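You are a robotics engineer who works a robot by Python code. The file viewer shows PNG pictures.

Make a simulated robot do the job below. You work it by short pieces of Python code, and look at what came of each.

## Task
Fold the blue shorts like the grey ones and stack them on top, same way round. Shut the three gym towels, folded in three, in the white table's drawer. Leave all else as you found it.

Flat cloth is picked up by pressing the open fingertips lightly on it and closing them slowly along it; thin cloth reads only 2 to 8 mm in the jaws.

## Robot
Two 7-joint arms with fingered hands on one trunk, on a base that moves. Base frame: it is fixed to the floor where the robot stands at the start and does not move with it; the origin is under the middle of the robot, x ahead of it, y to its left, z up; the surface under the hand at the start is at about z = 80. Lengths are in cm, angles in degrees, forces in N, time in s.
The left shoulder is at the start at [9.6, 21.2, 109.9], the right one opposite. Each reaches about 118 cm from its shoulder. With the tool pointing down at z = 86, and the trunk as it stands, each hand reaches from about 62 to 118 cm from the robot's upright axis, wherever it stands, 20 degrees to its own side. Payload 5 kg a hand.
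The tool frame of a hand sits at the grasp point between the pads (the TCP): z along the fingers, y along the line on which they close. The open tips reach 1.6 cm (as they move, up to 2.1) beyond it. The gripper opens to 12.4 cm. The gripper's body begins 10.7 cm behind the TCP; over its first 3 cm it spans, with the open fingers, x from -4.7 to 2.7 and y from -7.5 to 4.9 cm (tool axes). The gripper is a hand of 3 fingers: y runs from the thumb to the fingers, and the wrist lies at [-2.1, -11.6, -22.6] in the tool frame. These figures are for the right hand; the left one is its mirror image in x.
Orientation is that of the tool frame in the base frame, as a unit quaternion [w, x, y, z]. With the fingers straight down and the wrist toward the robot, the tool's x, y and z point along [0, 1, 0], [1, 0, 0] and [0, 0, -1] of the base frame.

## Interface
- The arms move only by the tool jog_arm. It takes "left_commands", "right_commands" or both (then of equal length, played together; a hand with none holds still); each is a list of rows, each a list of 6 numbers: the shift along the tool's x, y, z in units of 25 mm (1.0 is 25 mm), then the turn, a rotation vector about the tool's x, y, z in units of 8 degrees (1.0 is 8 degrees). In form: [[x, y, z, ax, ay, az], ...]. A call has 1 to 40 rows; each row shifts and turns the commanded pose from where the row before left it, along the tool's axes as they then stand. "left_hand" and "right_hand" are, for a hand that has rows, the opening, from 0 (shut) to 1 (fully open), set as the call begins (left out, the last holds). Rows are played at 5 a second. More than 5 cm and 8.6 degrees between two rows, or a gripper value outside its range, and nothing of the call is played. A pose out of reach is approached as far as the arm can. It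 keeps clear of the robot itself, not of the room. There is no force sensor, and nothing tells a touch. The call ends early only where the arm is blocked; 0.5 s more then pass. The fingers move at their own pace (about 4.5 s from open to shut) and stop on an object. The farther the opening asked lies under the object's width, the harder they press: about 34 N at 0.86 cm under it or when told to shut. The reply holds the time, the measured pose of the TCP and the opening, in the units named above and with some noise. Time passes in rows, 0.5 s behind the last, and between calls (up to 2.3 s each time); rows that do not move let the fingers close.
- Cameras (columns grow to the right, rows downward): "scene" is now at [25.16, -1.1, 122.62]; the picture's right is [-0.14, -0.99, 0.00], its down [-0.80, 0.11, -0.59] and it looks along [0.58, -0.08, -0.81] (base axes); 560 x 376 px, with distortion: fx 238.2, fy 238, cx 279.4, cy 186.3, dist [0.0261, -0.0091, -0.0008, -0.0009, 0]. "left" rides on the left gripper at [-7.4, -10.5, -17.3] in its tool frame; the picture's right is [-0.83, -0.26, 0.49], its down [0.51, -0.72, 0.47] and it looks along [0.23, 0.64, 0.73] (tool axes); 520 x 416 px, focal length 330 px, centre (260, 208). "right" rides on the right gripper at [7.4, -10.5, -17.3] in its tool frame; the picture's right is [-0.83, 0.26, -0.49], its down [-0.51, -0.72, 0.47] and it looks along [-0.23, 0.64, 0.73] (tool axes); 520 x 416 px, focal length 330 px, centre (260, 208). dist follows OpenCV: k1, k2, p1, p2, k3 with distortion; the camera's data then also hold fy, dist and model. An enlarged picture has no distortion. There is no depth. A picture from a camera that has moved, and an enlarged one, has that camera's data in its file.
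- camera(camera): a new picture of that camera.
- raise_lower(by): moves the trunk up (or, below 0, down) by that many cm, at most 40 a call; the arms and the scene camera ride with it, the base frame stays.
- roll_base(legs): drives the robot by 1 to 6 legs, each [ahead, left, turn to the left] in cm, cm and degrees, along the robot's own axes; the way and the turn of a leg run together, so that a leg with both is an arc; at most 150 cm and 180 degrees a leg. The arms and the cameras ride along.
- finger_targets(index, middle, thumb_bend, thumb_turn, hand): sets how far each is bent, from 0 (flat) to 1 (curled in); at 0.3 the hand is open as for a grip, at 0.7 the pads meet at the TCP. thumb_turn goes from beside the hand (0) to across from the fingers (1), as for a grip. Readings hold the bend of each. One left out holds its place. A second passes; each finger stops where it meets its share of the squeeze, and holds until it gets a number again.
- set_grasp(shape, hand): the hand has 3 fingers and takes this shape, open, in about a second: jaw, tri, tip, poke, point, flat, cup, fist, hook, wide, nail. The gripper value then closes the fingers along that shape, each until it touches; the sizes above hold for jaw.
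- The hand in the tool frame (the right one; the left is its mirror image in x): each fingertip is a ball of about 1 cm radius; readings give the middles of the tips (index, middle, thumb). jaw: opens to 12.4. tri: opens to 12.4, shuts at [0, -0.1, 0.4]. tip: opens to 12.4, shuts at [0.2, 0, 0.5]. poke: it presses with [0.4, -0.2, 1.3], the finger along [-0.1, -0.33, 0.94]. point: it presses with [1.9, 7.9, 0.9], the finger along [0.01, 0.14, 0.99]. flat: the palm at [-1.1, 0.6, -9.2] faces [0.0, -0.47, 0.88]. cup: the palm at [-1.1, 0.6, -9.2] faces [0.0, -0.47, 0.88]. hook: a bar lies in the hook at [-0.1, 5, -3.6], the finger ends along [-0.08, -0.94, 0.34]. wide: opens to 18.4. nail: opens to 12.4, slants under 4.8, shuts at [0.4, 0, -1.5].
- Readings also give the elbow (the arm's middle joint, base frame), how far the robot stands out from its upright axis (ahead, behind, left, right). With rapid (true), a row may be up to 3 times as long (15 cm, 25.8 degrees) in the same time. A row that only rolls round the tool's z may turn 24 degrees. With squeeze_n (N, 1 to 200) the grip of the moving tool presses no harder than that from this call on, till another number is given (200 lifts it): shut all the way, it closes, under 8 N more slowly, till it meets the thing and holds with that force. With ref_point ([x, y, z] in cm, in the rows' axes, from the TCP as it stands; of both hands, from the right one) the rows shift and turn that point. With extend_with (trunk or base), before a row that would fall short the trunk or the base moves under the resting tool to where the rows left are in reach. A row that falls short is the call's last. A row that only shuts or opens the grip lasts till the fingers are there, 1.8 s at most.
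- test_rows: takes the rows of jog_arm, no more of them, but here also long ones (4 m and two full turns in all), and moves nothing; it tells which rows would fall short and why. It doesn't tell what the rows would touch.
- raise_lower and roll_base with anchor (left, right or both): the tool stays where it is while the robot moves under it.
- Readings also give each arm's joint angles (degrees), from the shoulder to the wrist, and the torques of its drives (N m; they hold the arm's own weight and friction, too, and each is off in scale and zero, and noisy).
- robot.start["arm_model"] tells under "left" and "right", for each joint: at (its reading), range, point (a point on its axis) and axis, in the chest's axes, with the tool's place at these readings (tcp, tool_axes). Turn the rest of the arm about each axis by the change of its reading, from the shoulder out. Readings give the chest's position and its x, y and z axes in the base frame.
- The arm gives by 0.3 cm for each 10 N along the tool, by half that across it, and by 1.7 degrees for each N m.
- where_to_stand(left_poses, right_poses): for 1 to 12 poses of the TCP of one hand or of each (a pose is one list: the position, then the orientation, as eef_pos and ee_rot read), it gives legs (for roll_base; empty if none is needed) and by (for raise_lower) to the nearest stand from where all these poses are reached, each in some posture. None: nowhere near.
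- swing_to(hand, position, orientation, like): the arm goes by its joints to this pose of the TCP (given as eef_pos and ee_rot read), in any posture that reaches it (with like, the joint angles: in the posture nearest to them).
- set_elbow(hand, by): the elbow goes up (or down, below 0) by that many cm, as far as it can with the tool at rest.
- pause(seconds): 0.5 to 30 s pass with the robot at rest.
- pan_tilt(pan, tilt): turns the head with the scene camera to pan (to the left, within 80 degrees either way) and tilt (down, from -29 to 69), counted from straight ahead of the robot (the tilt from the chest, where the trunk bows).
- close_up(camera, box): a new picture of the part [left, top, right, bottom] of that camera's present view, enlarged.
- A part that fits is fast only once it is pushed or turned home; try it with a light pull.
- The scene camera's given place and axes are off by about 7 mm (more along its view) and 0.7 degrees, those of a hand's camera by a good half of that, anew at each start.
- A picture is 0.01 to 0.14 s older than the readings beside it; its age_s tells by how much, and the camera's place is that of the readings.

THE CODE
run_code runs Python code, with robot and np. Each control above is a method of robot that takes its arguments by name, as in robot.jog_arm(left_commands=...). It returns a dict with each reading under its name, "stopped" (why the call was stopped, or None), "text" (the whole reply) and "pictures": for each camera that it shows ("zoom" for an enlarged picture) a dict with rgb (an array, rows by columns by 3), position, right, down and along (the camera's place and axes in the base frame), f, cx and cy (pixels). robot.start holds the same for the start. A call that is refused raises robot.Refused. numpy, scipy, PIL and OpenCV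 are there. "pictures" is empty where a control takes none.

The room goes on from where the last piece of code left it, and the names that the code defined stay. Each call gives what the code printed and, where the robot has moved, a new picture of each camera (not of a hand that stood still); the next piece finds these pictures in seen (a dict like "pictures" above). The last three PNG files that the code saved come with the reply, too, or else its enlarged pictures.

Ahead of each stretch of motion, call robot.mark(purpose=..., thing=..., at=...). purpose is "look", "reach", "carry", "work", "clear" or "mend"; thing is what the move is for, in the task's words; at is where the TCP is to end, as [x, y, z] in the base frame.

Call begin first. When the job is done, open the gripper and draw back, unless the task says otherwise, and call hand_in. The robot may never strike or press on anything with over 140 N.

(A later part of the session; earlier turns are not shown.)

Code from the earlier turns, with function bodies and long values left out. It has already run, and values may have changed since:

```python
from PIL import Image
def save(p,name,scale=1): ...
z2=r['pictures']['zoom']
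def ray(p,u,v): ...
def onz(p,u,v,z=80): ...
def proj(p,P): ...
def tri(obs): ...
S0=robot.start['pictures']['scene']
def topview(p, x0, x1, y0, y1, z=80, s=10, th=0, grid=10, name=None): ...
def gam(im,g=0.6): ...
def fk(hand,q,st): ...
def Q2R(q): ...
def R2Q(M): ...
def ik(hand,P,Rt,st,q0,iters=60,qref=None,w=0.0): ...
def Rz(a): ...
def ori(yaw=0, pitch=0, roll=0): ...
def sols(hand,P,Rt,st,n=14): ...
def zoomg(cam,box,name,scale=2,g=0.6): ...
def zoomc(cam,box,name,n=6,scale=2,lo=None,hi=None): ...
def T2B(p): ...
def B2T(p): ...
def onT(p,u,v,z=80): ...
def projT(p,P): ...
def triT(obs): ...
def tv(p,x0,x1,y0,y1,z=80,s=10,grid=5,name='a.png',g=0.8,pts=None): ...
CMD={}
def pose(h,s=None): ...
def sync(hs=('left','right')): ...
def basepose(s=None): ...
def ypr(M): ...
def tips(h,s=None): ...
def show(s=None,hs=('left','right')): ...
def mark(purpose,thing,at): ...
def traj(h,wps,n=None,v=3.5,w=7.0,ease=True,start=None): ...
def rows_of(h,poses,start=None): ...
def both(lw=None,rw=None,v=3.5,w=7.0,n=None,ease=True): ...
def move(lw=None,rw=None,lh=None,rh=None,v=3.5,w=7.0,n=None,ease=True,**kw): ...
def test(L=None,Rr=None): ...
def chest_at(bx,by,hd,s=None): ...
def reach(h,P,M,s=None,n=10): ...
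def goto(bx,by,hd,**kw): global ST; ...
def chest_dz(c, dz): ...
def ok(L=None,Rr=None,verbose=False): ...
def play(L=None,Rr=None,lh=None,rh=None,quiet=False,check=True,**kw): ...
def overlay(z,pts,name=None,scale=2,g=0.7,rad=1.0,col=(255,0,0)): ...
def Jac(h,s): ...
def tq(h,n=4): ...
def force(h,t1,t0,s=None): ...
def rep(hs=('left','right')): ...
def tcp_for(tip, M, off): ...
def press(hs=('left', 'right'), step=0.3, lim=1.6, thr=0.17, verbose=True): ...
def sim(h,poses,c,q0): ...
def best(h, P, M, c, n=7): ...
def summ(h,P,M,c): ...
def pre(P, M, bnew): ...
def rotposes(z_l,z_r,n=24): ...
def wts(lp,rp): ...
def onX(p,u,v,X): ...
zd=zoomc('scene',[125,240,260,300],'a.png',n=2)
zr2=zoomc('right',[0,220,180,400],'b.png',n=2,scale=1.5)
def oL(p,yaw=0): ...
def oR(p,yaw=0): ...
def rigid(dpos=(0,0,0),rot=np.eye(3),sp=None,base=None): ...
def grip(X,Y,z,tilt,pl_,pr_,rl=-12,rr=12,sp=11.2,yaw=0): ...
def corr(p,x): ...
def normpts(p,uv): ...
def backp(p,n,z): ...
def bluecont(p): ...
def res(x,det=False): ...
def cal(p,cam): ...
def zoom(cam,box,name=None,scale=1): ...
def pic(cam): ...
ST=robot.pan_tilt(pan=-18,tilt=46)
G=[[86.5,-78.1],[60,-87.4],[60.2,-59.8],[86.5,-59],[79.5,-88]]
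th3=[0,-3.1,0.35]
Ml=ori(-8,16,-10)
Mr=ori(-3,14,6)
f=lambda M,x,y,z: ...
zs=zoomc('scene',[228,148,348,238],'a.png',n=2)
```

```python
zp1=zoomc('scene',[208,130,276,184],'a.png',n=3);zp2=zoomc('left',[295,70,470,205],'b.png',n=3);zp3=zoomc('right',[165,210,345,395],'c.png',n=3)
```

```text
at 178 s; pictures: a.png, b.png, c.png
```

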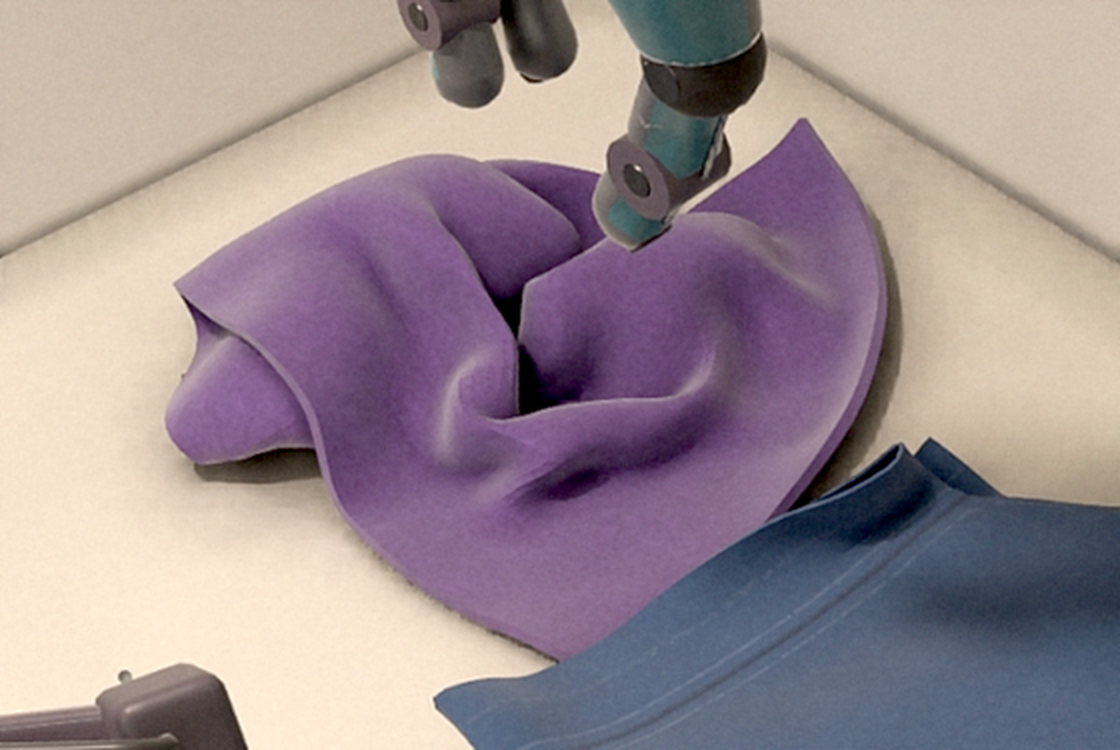

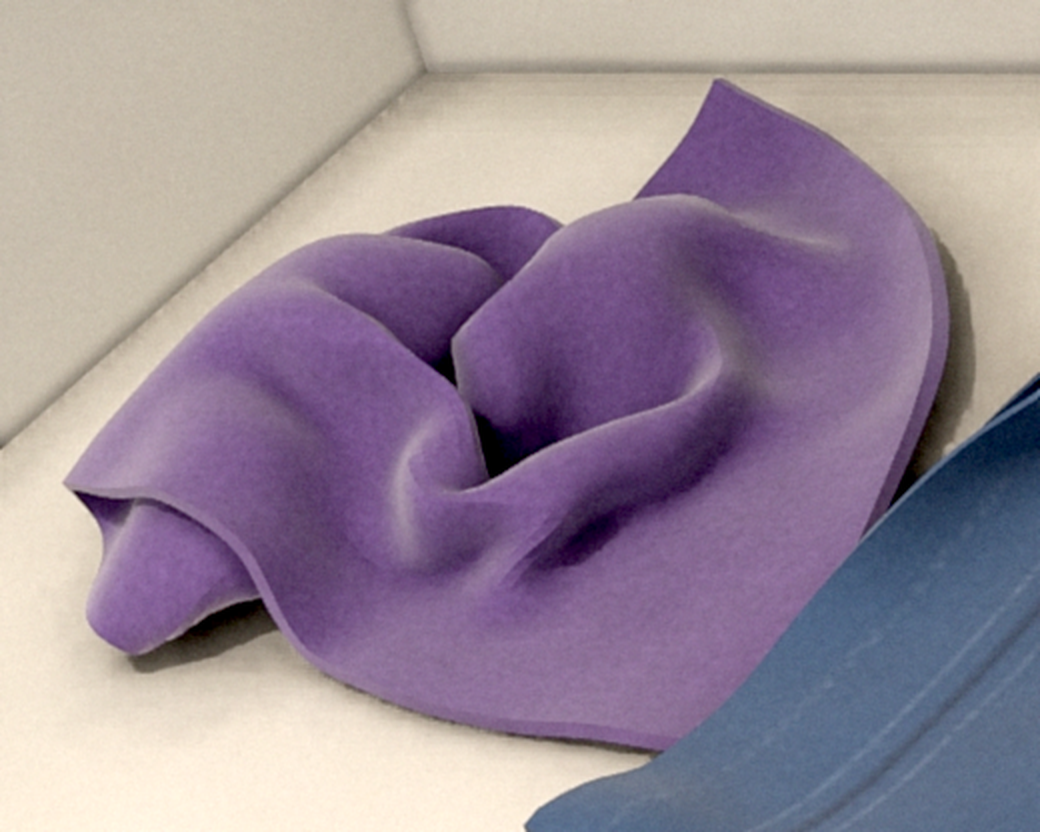

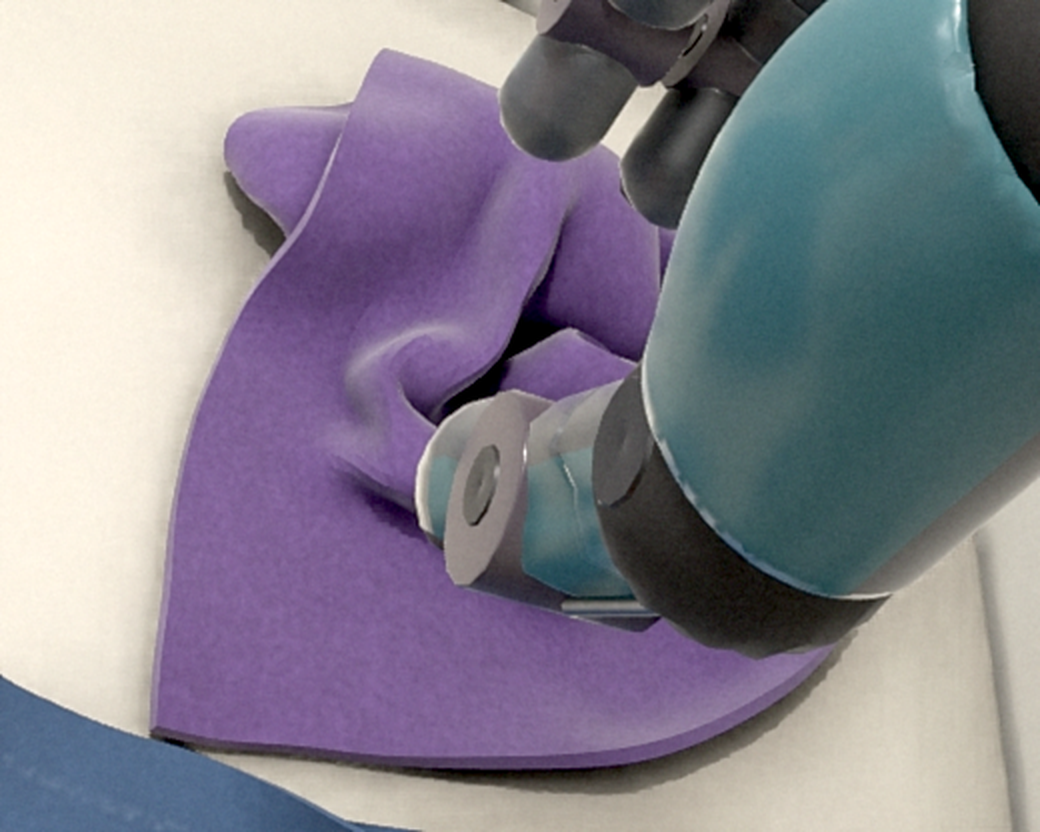

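```python
print('B',triT([(zp1,805/2,118/2),(zp2,718/2,79/2)]))
print('A',onT(zp3,155/2,727/2,80.5))
print('fold pt',triT([(zp1,175/2,284/2),(zp2,64/2,484/2),(zp3,384/2,48/2)]))
def onY(p,u,v,Y):
    o,d=ray(p,u,v);o=B2T(o);d=B2T(d);return o+d*(Y-o[1])/d[1]
zr2c=cal(zr2,'right')
for n,uv in (('front low',(152,577)),('side low near',(213,541)),('side low far',(557,322))): print(n,onY(zr2c,uv[0]/1.5,uv[1]/1.5,-16.5))
S0c=cal(S0,'scene');z2c=cal(z2,'scene');zdc=cal(zd,'scene')
print('drawer left low',onX(z2c,128,218,57.8),'right low',onX(z2c,523,114,57.8))
print('handle',triT([(z2c,273,177),(zdc,368/2,443/2)]),triT([(z2c,378,150),(zdc,657/2,378/2)]))
tv([zp1],82,126,-95,-55,z=80.5,s=18,name='a.png')
```

```text
B (array([106.7 , -89.07,  82.67]), array([0.22, 0.22]))
A [ 90.44 -65.89  80.5 ]
fold pt (array([112.16, -65.64,  84.52]), array([0.2 , 0.15, 0.06]))
front low [ 57.36 -16.5   67.82]
side low near [ 60.36 -16.5   67.72]
side low far [114.42 -16.5   67.36]
drawer left low [57.8  28.63 68.77] right low [ 57.8  -16.64  67.61]
handle (array([55.72, 12.14, 72.29]), array([0.01, 0.01])) (array([55.82,  0.99, 71.69]), array([0.03, 0.03]))
at 178 s; pictures: a.png
```

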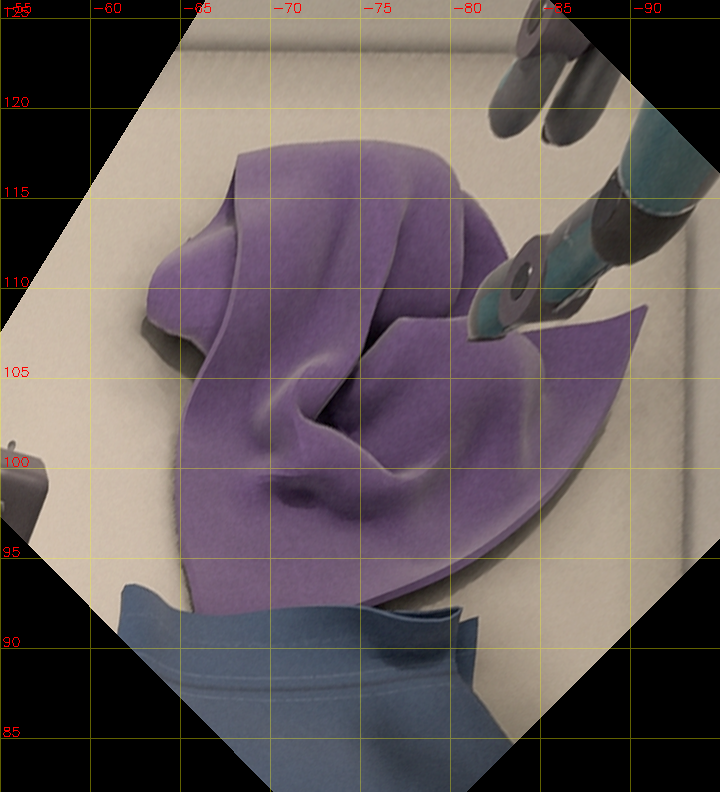

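```python
Mr=ori(0,7,2)
mark('reach','purple gym towel',f(Mr,96,-69.5,81.3)[0])
move([([70,-15,100],ori(-25,12,0))],[f(Mr,96,-69.5,90),f(Mr,96,-69.5,81.9)],v=3)
t0={h:np.array(ST[h+'_joint torques']) for h in ('left','right')}
print(press(('right',),step=0.35,lim=1.4,thr=0.2));print(tips('right'))
```

```text
left hand would fall short: row 12 (row 12: joint 4 at its end (1 is at the shoulder); short by 0.8 cm and 0.0 degrees; the last pose is in reach with the trunk moved by -50.0 cm; with extend_with the robot looks for a place from which the rows are in reach)
Traceback (most recent call last):
  File "code87", line 4, in <module>
    move([([70,-15,100],ori(-25,12,0))],[f(Mr,96,-69.5,90),f(Mr,96,-69.5,81.9)],v=3)
    ~~~~^^^^^^^^^^^^^^^^^^^^^^^^^^^^^^^^^^^^^^^^^^^^^^^^^^^^^^^^^^^^^^^^^^^^^^^^^^^^
  File "code12", line 79, in move
    L,Rr=both(lw,rw,v,w,n,ease);return play(L,Rr,lh,rh,**kw)
                                       ~~~~^^^^^^^^^^^^^^^^^
  File "code17", line 13, in play
    if check and (L or Rr) and not ok(L,Rr): raise RuntimeError('out of reach')
                                             ^^^^^^^^^^^^^^^^^^^^^^^^^^^^^^^^^^
RuntimeError: out of reach
at 178 s; pictures: scene
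```

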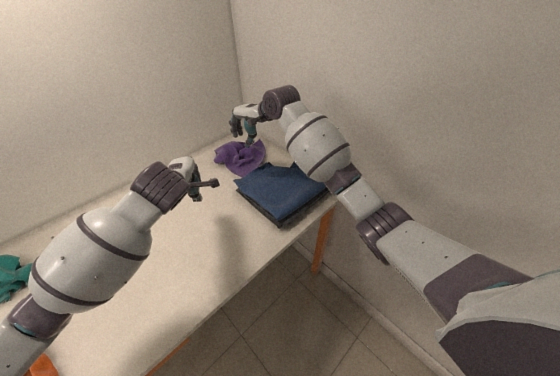

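```python
move([([86,-12,97],ori(-25,8,0))],[f(Mr,96,-69.5,90),f(Mr,96,-69.5,81.9)],v=3)
t0={h:np.array(ST[h+'_joint torques']) for h in ('left','right')}
print(press(('right',),step=0.35,lim=1.4,thr=0.2));print(tips('right'))
```

```text
t 181.0 stopped None base [ 15.63 -16.91 -26.  ] chest [ 15.45 -16.8  136.89]
  left [ 85.94 -11.94  97.12] ypr [-24.7   8.2  -0.2] gap 4.24 err [-0.06  0.06  0.12] elbow [ 54.  36. 118.] q [ 30  67 -34 122  31 -60  53]
  right [ 99.05 -69.51  82.62] ypr [-0.1  7.2  2.1] gap 4.07 err [ 0.02  0.   -0.  ] elbow [ 44. -57. 113.] q [ 67   5 -26  29  46 -42 -28]
right cmd z 82.27 lag -0.01 F [ 0.6  0.2 -0.9]
right cmd z 81.92 lag -0.01 F [-0.9  0.3  0.5]
right cmd z 81.57 lag 0.18 F [-1.5 -0.2  3.3]
right cmd z 81.22 lag 0.5 F [-1.6  0.2  8.4]
{'right': True}
[[102.1  -68.52  81.64]
 [102.16 -71.    81.53]
 [ 96.06 -69.43  80.95]]
at 184 s; pictures: scene, right, left
```

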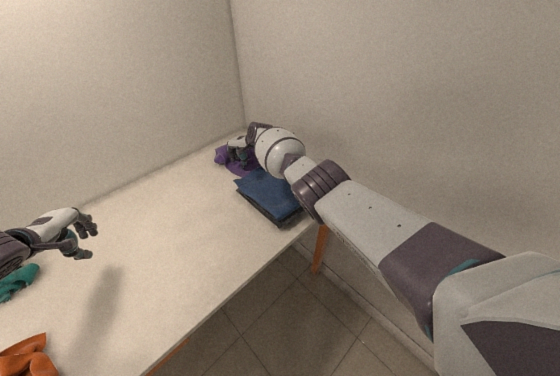

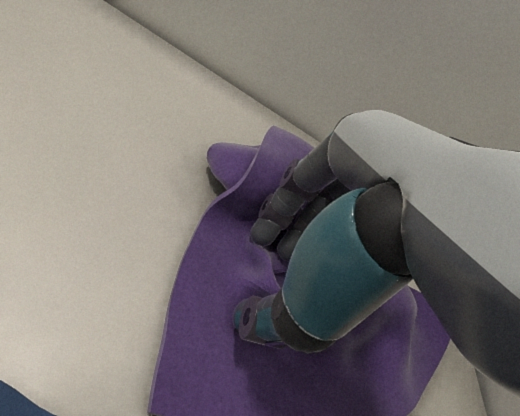

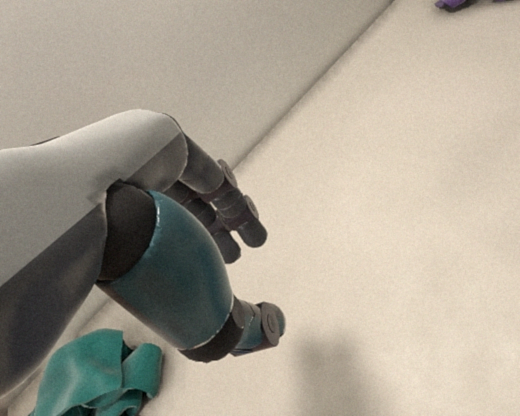

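```python
z=81.35;mark('carry','purple gym towel',[88,-26,z])
move([([80,2,98],ori(-20,8,0))],[([100,-60,z],Mr),([99,-42,z+.1],Mr),([88,-26,z+.15],ori(0,7,2))],v=2.6)
move(None,[([88,-27,88],None),([80,-46,98],ori(10,12,0))],v=3.5)
ST=robot.pan_tilt(pan=12,tilt=50)
```

```text
t 188.4 stopped None base [ 15.63 -16.91 -26.  ] chest [ 15.38 -16.79 136.93]
  left [79.86  1.99 98.12] ypr [-20.2   8.2   0.2] gap 4.24 err [-0.14 -0.01  0.12] elbow [ 50.  43. 141.] q [ 14  98 -36 131  20 -41  84]
  right [ 88.09 -25.94  81.75] ypr [0.1 7.1 2.1] gap 4.12 err [0.09 0.06 0.25] elbow [ 33. -45.  96.] q [ 41  -1 -48  81   6 -61  26]
t 190.9 stopped None base [ 15.63 -16.91 -26.  ] chest [ 15.46 -16.76 136.9 ]
  right [ 79.97 -45.98  97.98] ypr [ 9.8 12.3  0.2] gap 4.17 err [-0.03  0.02 -0.02] elbow [ 25. -64. 101.] q [ 45  24 -40 106  33 -66  12]
at 192 s; pictures: scene, right, left
```

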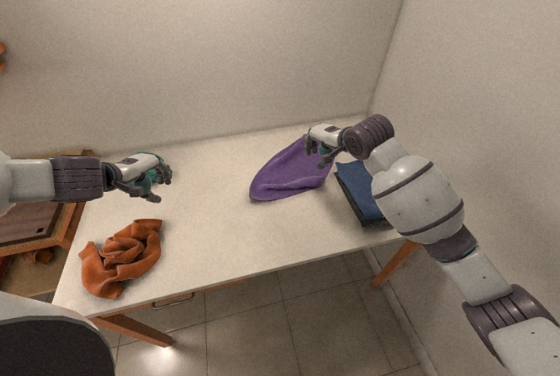

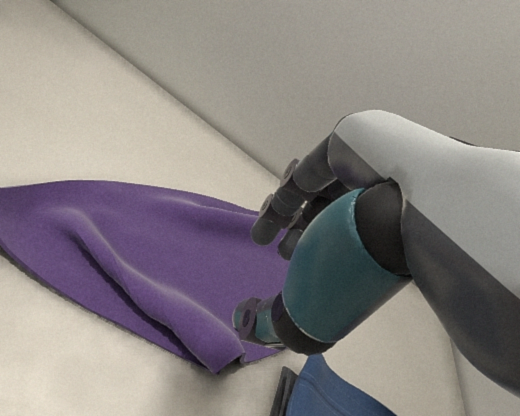

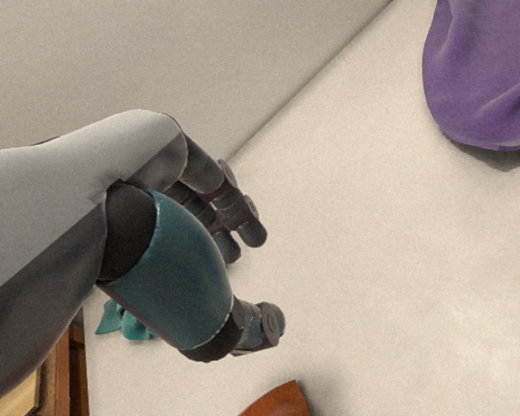

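```python
zs=zoomc('scene',[238,125,358,210],'a.png',n=3);tv([zs],75,125,-70,-15,z=80.6,s=16,name='b.png')
zr=zoomc('right',[130,270,310,400],'c.png',n=2)
```

```text
at 192 s; pictures: a.png, b.png, c.png
```

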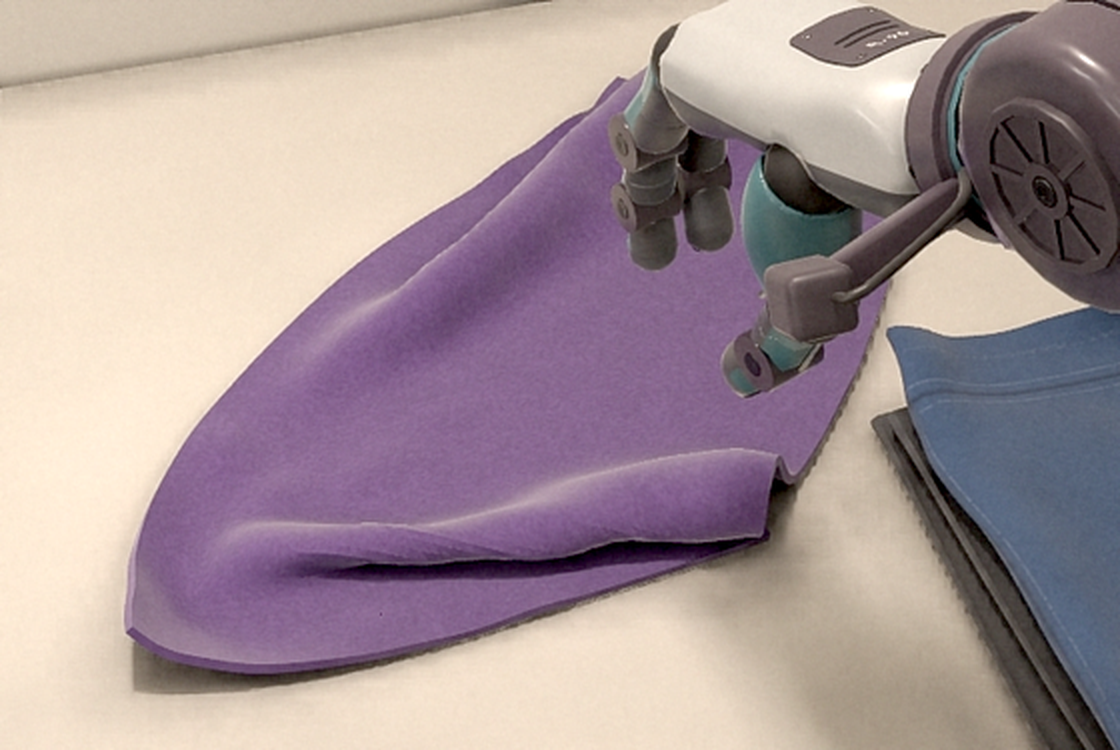

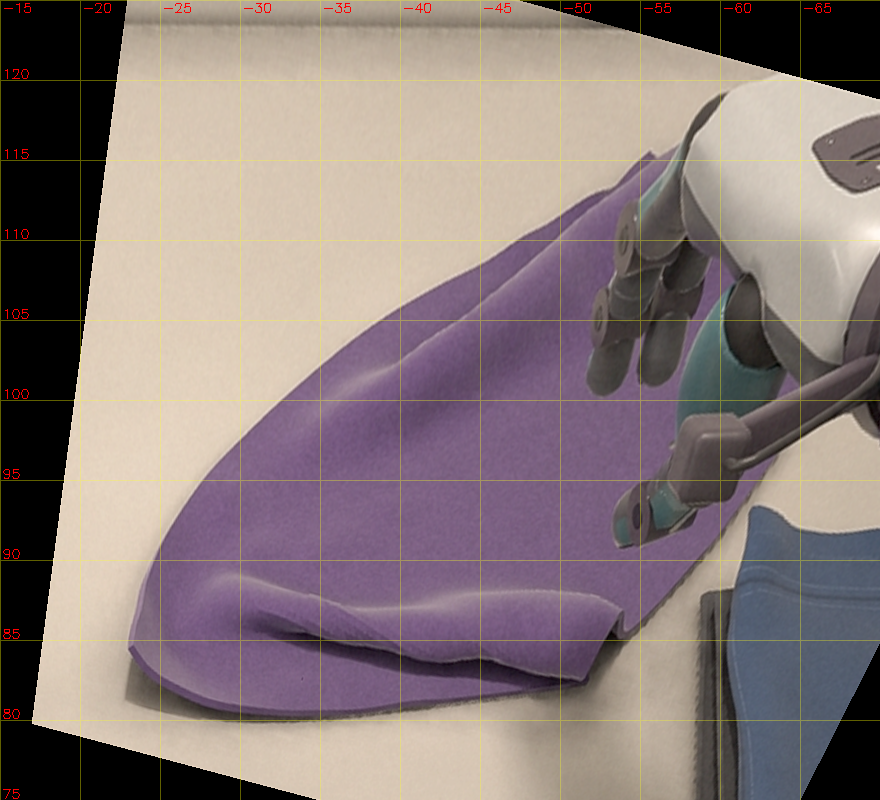

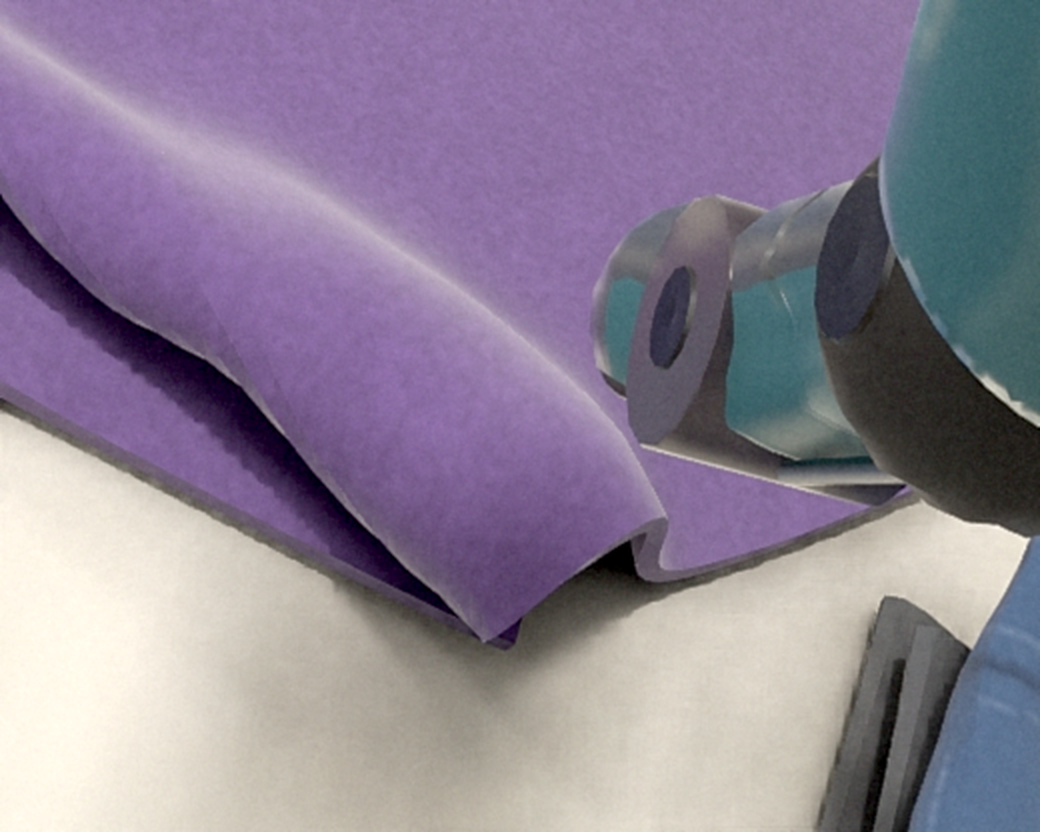

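```python
mark('reach','purple gym towel',[83,-48,86])
ST=robot.set_elbow(hand='left',by=-30);sync();show(hs=('left',))
BT=(-2,-16,-12)
Ml=ori(-12,25,0);Mr=ori(0,30,0)
pl=pre(f(Ml,80,-25,90)[0],Ml,BT);pr=pre(f(Mr,76,-48,90)[0],Mr,BT);print(pl[0],ypr(pl[1]),pr[0],ypr(pr[1]))
L,Rr=both([pl],[pr]);print(ok(L,Rr,verbose=True))
c0={'chest position':ST['chest position'],'chest axes':ST['chest axes']}
for h,s in (('left',L),('right',Rr)):
    o=sim(h,s,c0,ST[h+'_joint angles']);print(h,o[-1][0].round(),o[-1][2][3].round(),o[-1][2][5].round())
```

```text
t 197.8 stopped None base [ 15.63 -16.91 -26.  ] chest [ 15.45 -16.79 136.88]
  left [79.92  2.06 98.04] ypr [-20.    8.    0.3] gap 4.24 err [0. 0. 0.] elbow [ 45.  45. 131.] q [ 132   98 -145  131   28  -47   65]
[ 95.41 -46.64  91.63] [-26.  25.   0.] [ 86.   -67.43  91.85] [-14.  30.   0.]
every row is in reach
True
left [ 100.   27. -126.   90.    9.  -53.  117.] [ 74.  -1. 134.] [ 78. -36. 107.]
right [ 38.  23. -28.  90.  12. -39.  22.] [ 21. -62.  98.] [ 65. -64. 106.]
at 198 s; pictures: scene
```

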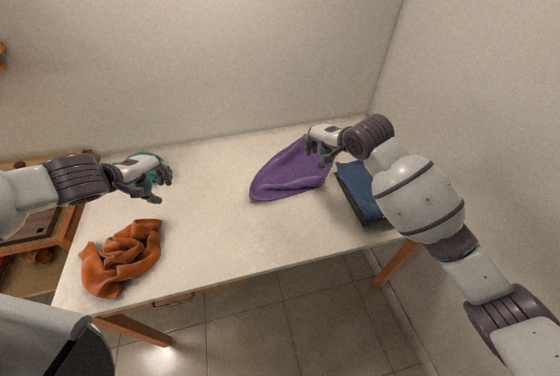

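```python
goto(*BT)
L,Rr=both([f(Ml,78,-25,90)],[f(Mr,75,-48,89)]);play(L,Rr)
if ST['left_joint angles'][1]<80:
    ST=robot.set_elbow(hand='left',by=float(103-ST['left_elbow'][2]));sync();show(hs=('left',))
ST=robot.pan_tilt(pan=-5,tilt=46)
```

```text
t 199.9 stopped None base [ -2.63 -15.3  -12.3 ] chest [ -2.66 -15.66 136.86]
  left [55.52 17.76 98.02] ypr [-6.5  8.   0.3] gap 4.24 err [0. 0. 0.] elbow [ 11.  52. 131.] q [ 132   98 -145  131   28  -47   65]
  right [ 66.89 -28.85  97.93] ypr [23.4 12.1  0.1] gap 4.18 err [0. 0. 0.] elbow [ 18. -60. 102.] q [ 46  24 -41 106  33 -66  13]
t 204.2 stopped None base [ -2.64 -15.29 -12.3 ] chest [ -2.75 -15.63 136.92]
  left [ 80.55 -25.55  91.72] ypr [-11.7  24.9   0.1] gap 4.24 err [-0.05  0.01  0.09] elbow [ 49.  17. 129.] q [  92   32 -114   92    7  -57  107]
  right [ 77.42 -48.05  90.91] ypr [-0.2 29.9  0.1] gap 4.18 err [-0.09 -0.05  0.06] elbow [ 13. -58.  98.] q [ 37  23 -27  89  12 -38  21]
t 206.8 stopped None base [ -2.64 -15.29 -12.3 ] chest [ -2.73 -15.6  136.89]
  left [ 80.65 -25.51  91.73] ypr [-12.  25.  -0.] gap 4.24 err [0. 0. 0.] elbow [ 36.  17. 103.] q [ 49  27 -51  92  -4 -58  58]
at 208 s; pictures: scene, right, left
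```

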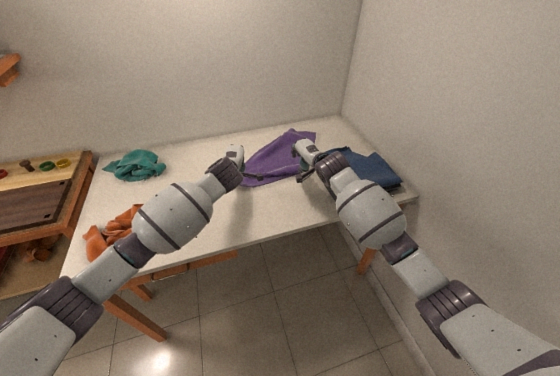

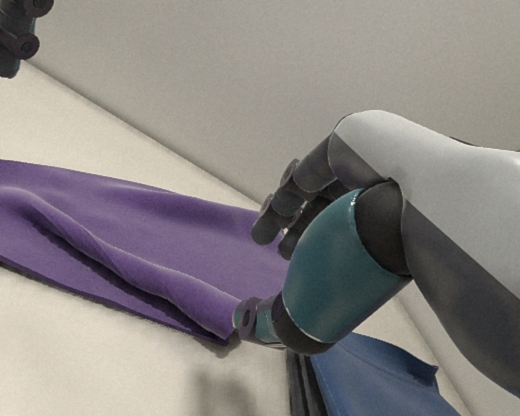

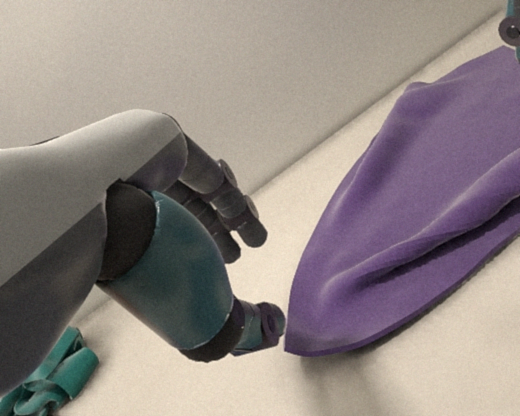

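```python
Ln=pic('left');Rn=pic('right');zs2=zoomc('scene',[225,118,345,200],'a.png',n=2)
print('A',triT([(Ln,284.5,351),(zs,128/2,630/2)]))
print('B',triT([(Rn,228,345),(zr,507/2,648/2)]),onT(zr,507/2,648/2,80.1))
print('pleat tip',triT([(zs,766/2,537/2),(zr,484/2,641/2)]),'pleat top',triT([(zs,778/2,457/2),(zr,660/2,517/2)]))
print('kink',triT([(zs,628/2,540/2),(zr,207/2,358/2)]))
o1=tv([Ln],74,100,-45,-19,z=80.6,s=20,name=None);o2=tv([Rn],74,100,-58,-32,z=80.3,s=20,name=None)
Image.fromarray(np.hstack([o1,o2])).save('c.png');tv([zs2],75,125,-80,-15,z=80.6,s=14,name='b.png')
```

```text
A (array([ 82.28, -23.11,  83.52]), array([0.09, 0.09]))
B (array([ 82.43, -51.28,  80.43]), array([0.11, 0.11])) [ 82.64 -51.28  80.1 ]
pleat tip (array([ 81.02, -50.44,  82.53]), array([0.39, 0.39])) pleat top (array([ 83.3 , -51.64,  84.89]), array([0.3, 0.3]))
kink (array([ 80.19, -43.62,  85.78]), array([0.5, 0.5]))
at 208 s; pictures: a.png, c.png, b.png
```

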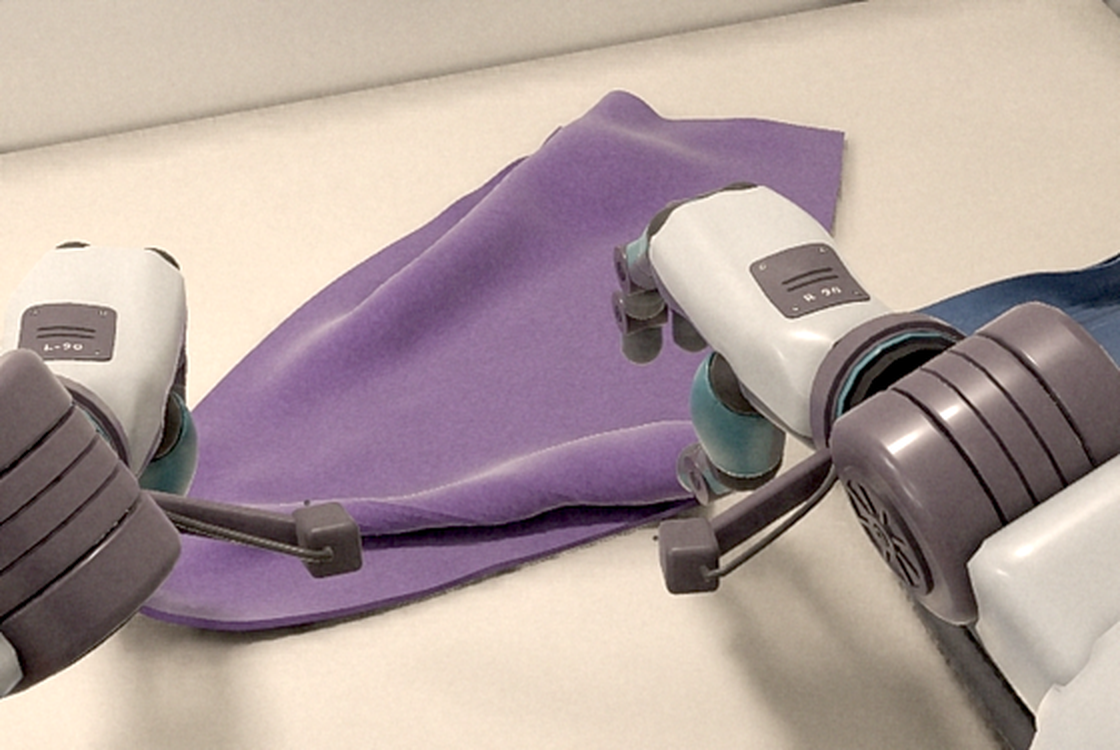

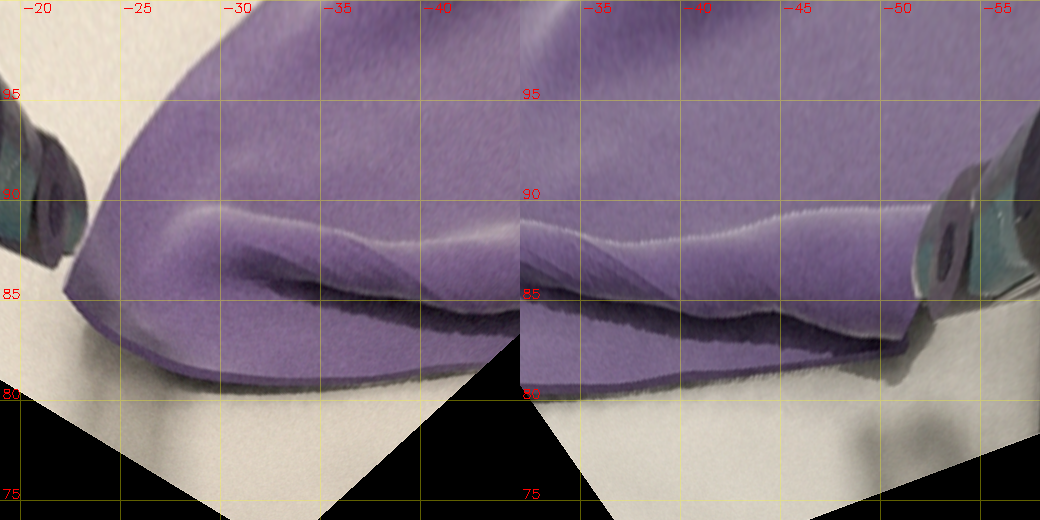

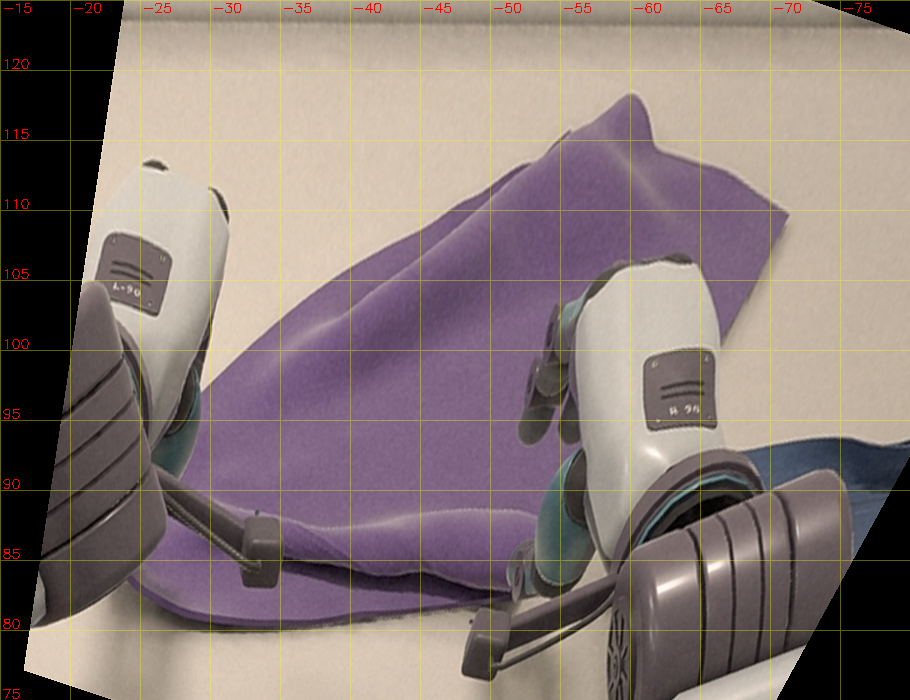

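```python
Ml=ori(-12,25,0);Mr=ori(0,32,0)
move([f(Ml,82,-28,87),f(Ml,83.5,-28.3,83.5),f(Ml,83.5,-28.3,81.75)],[f(Mr,77.5,-47.5,83),f(Mr,80,-47.5,81.5),f(Mr,83.8,-47.5,81.4)],v=2,quiet=True)
move([f(Ml,83.5,-28.3,81.15)],[f(Mr,83.8,-47.5,80.6)],n=2);print(tips('left'),tips('right'))
```

```text
t 210.9 stopped None base [ -2.64 -15.29 -12.3 ] chest [ -2.96 -15.59 136.91]
  left [ 85.94 -28.93  83.21] ypr [-11.9  24.7   0. ] gap 4.0 err [-0.16 -0.08  0.43] elbow [ 37.  10. 102.] q [ 50  18 -52  72  -9 -46  61]
  right [ 86.13 -47.51  82.78] ypr [ 0.2 32.  -0.1] gap 4.15 err [-0.11 -0.01  0.24] elbow [ 20. -53. 100.] q [ 45  15 -30  64  11 -21  18]
[[ 88.57 -30.24  84.04]
 [ 89.11 -28.09  84.04]
 [ 83.54 -28.43  81.63]] [[ 88.97 -46.57  83.98]
 [ 89.04 -49.06  83.99]
 [ 83.77 -47.51  80.99]]
at 211 s; pictures: scene, right, left
```

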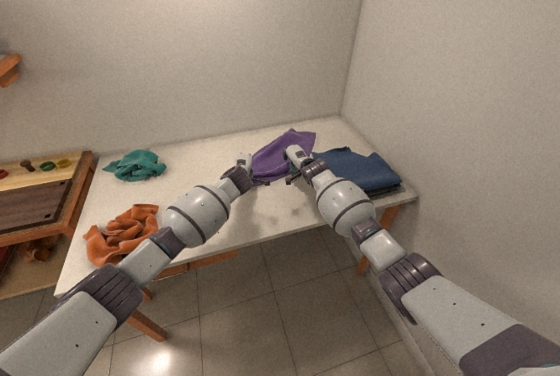

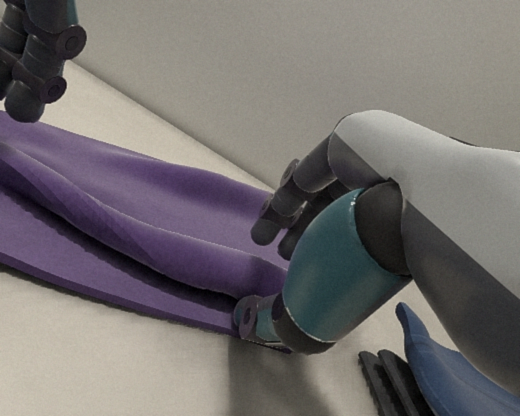

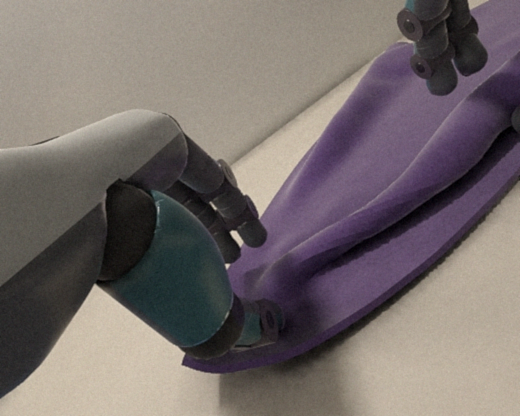

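```python
mark('work','purple gym towel',[63,-43,82.5])
D=[(-5,5),(-13,8),(-22,5)]
move([f(Ml,83.5+a,-28.3+b,81.2) for a,b in D],[f(Mr,83.8+a*1.03,-47.5+b,80.6) for a,b in D],v=2.2)
zs=zoomc('scene',[205,125,345,235],'a.png',n=2);tv([zs],50,115,-70,-5,z=80.5,s=13,name='b.png')
```

```text
t 214.2 stopped None base [ -2.64 -15.29 -12.3 ] chest [ -2.88 -15.58 136.9 ]
  left [ 64.1  -23.88  83.35] ypr [-11.9  25.    0.1] gap 4.27 err [-0.01 -0.03  0.52] elbow [25. 22. 97.] q [ 32  30 -53 108 -19 -62  66]
  right [ 63.6  -42.38  83.02] ypr [ 0.1 32.   0.1] gap 4.14 err [0.02 0.12 0.48] elbow [ -1. -53.  92.] q [ 16  20 -22 103  -1 -33  23]
at 214 s; pictures: scene, right, left, a.png, b.png
```

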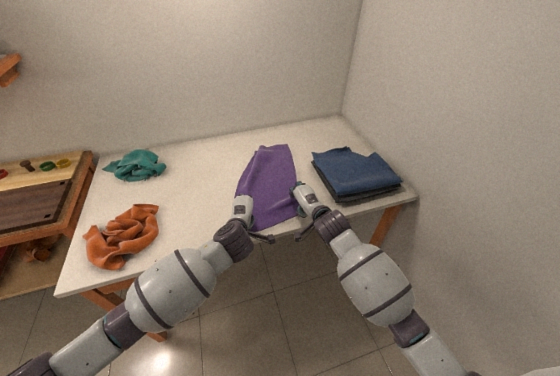

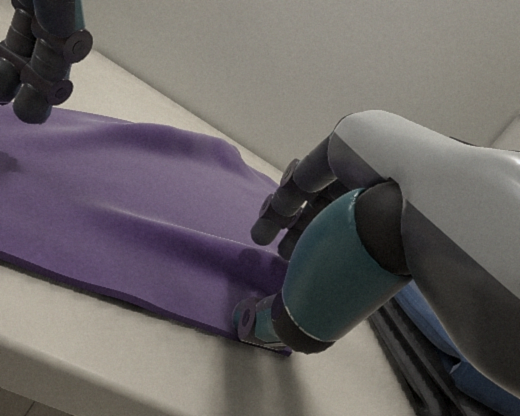

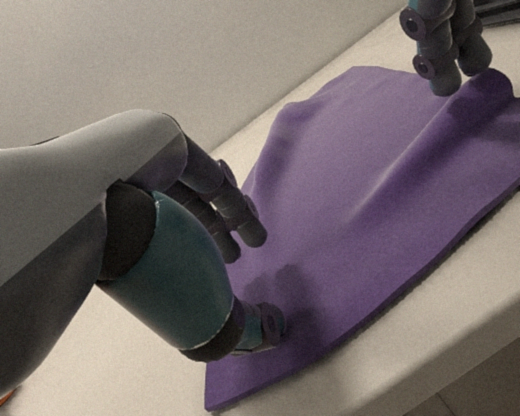

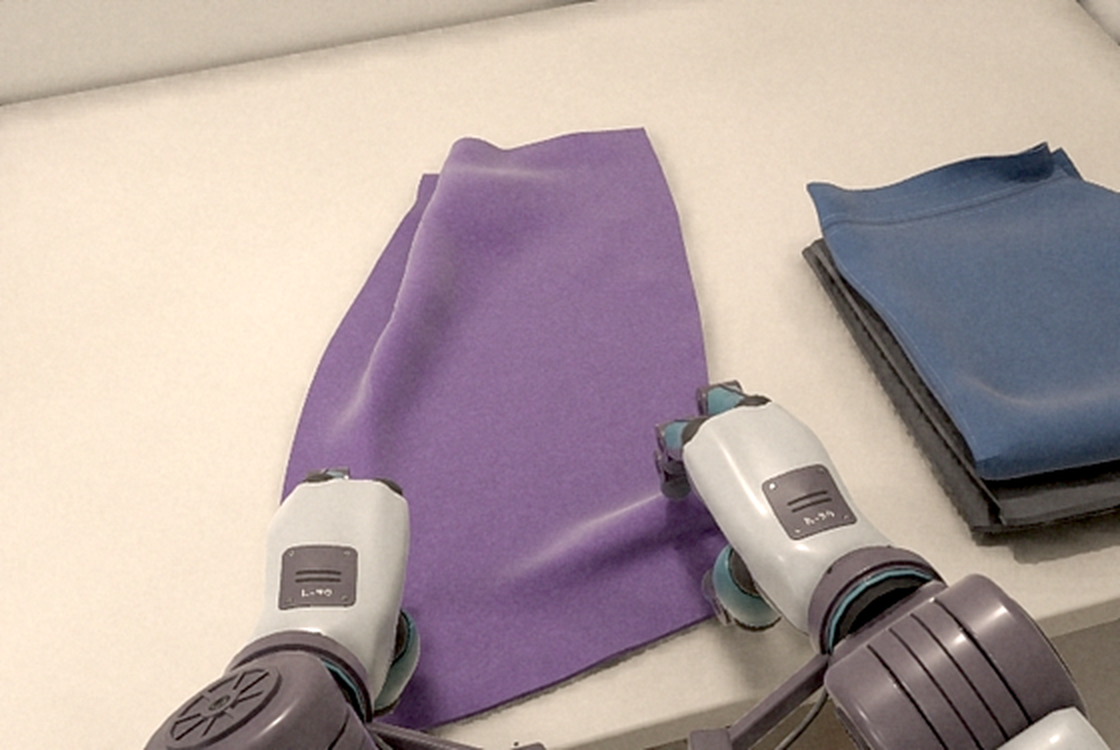

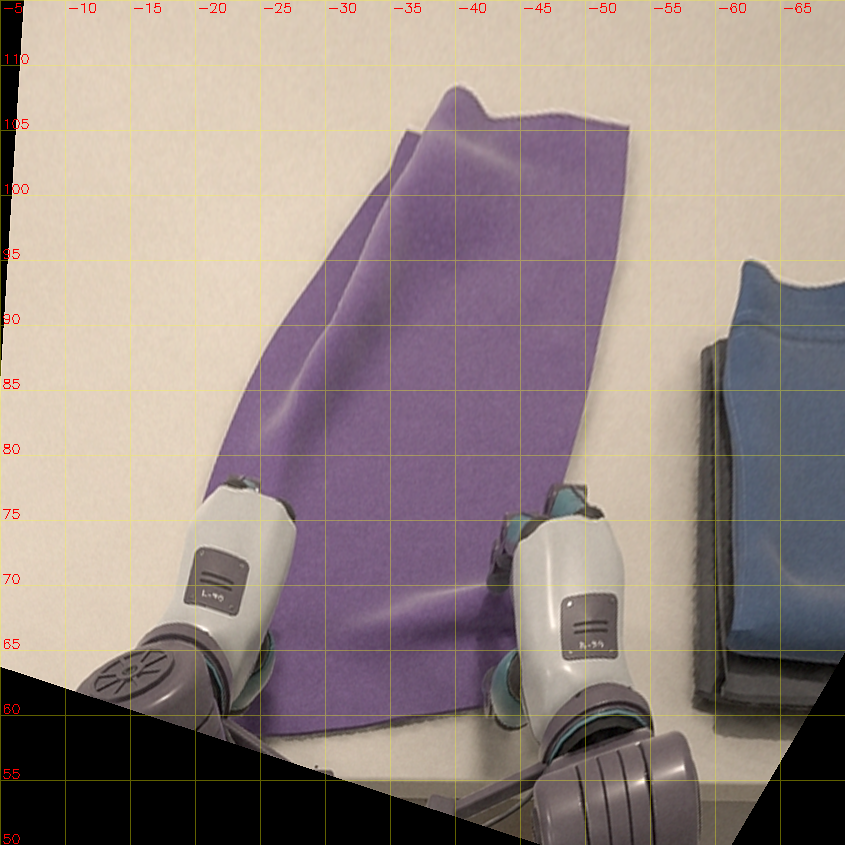

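```python
Ln=pic('left');Rn=pic('right')
A=onT(Ln,205,409,80.4);print('A',A,'edge',onT(Ln,300,372,80.3),onT(Ln,400,292,80.3),'side',onT(Ln,207,365,80.4))
print('B edge',onT(Rn,120,298,80.3),onT(Rn,232,335,80.3),onT(Rn,291,355,80.3))
zr=zoomc('right',[200,230,340,370],'a.png',n=2,scale=1.5)
```

```text
A [ 60.39 -17.49  80.4 ] edge [ 58.83 -23.54  80.3 ] [ 59.36 -30.23  80.3 ] side [ 63.39 -17.81  80.4 ]
B edge [ 59.57 -35.16  80.3 ] [ 60.82 -41.85  80.3 ] [ 61.6 -46.3  80.3]
at 214 s; pictures: a.png
```

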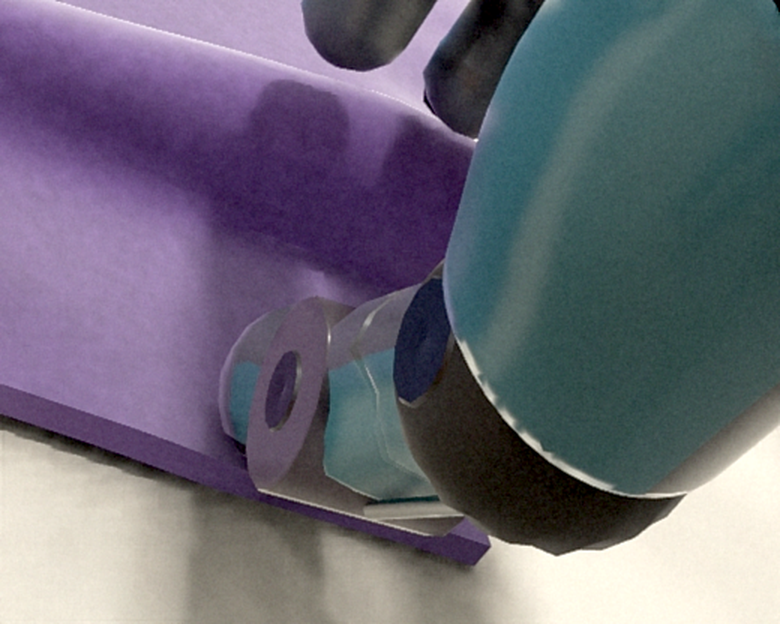

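```python
mark('reach','purple gym towel',[64.3,-43.8,81.2])
Ml=ori(-6,1.8,0);Mr=ori(8,1.8,0)
move([(CMD['left'][0]+[0,0.5,1.5],ori(-10,20)),([62.5,-20,84.3],ori(-6,5)),([62.5,-20,82.6],Ml)],[(CMD['right'][0]+[0,0,1.5],ori(2,26)),([64,-43.8,84.3],ori(8,6)),([64.3,-43.8,82.1],Mr)],lh=0.26,rh=0.26,v=2,quiet=True)
move([([62.5,-20,81.75],Ml)],[([64.3,-43.8,81.2],Mr)],n=2);print(tips('left'),tips('right'))
play([CMD['left']]*7,[CMD['right']]*7,lh=0,rh=0,check=False)
zl=zoomc('left',[190,200,340,380],'a.png',n=2,scale=1.5);zr=zoomc('right',[170,200,340,380],'b.png',n=2,scale=1.5)
```

```text
t 217.8 stopped None base [ -2.64 -15.29 -12.3 ] chest [ -2.89 -15.6  136.92]
  left [ 62.4  -20.07  82.01] ypr [-6.   1.9  0.1] gap 3.2 err [-0.1  -0.07  0.26] elbow [29. 21. 99.] q [ 36  30 -48 107   7 -79  57]
  right [ 64.27 -43.81  81.43] ypr [7.8 1.9 0.1] gap 3.31 err [-0.03 -0.01  0.23] elbow [ 10. -61.  98.] q [ 35  27 -33  95  27 -63  13]
[[ 64.86 -21.19  81.63]
 [ 65.17 -18.85  81.59]
 [ 59.84 -19.76  81.63]] [[ 66.75 -42.56  81.03]
 [ 67.11 -45.06  81.05]
 [ 61.59 -44.2   81.05]]
t 219.9 stopped None base [ -2.64 -15.29 -12.3 ] chest [ -2.91 -15.59 136.89]
  left [ 62.33 -20.15  82.1 ] ypr [-6.   1.9  0. ] gap 0.0 err [-0.17 -0.15  0.35] elbow [28. 21. 99.] q [ 36  30 -48 107   7 -79  57]
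  right [ 64.24 -43.8   81.5 ] ypr [7.9 2.  0. ] gap 0.49 err [-0.06 -0.    0.3 ] elbow [ 10. -61.  98.] q [ 35  27 -33  95  27 -63  13]
at 220 s; pictures: scene, right, left, a.png, b.png
```

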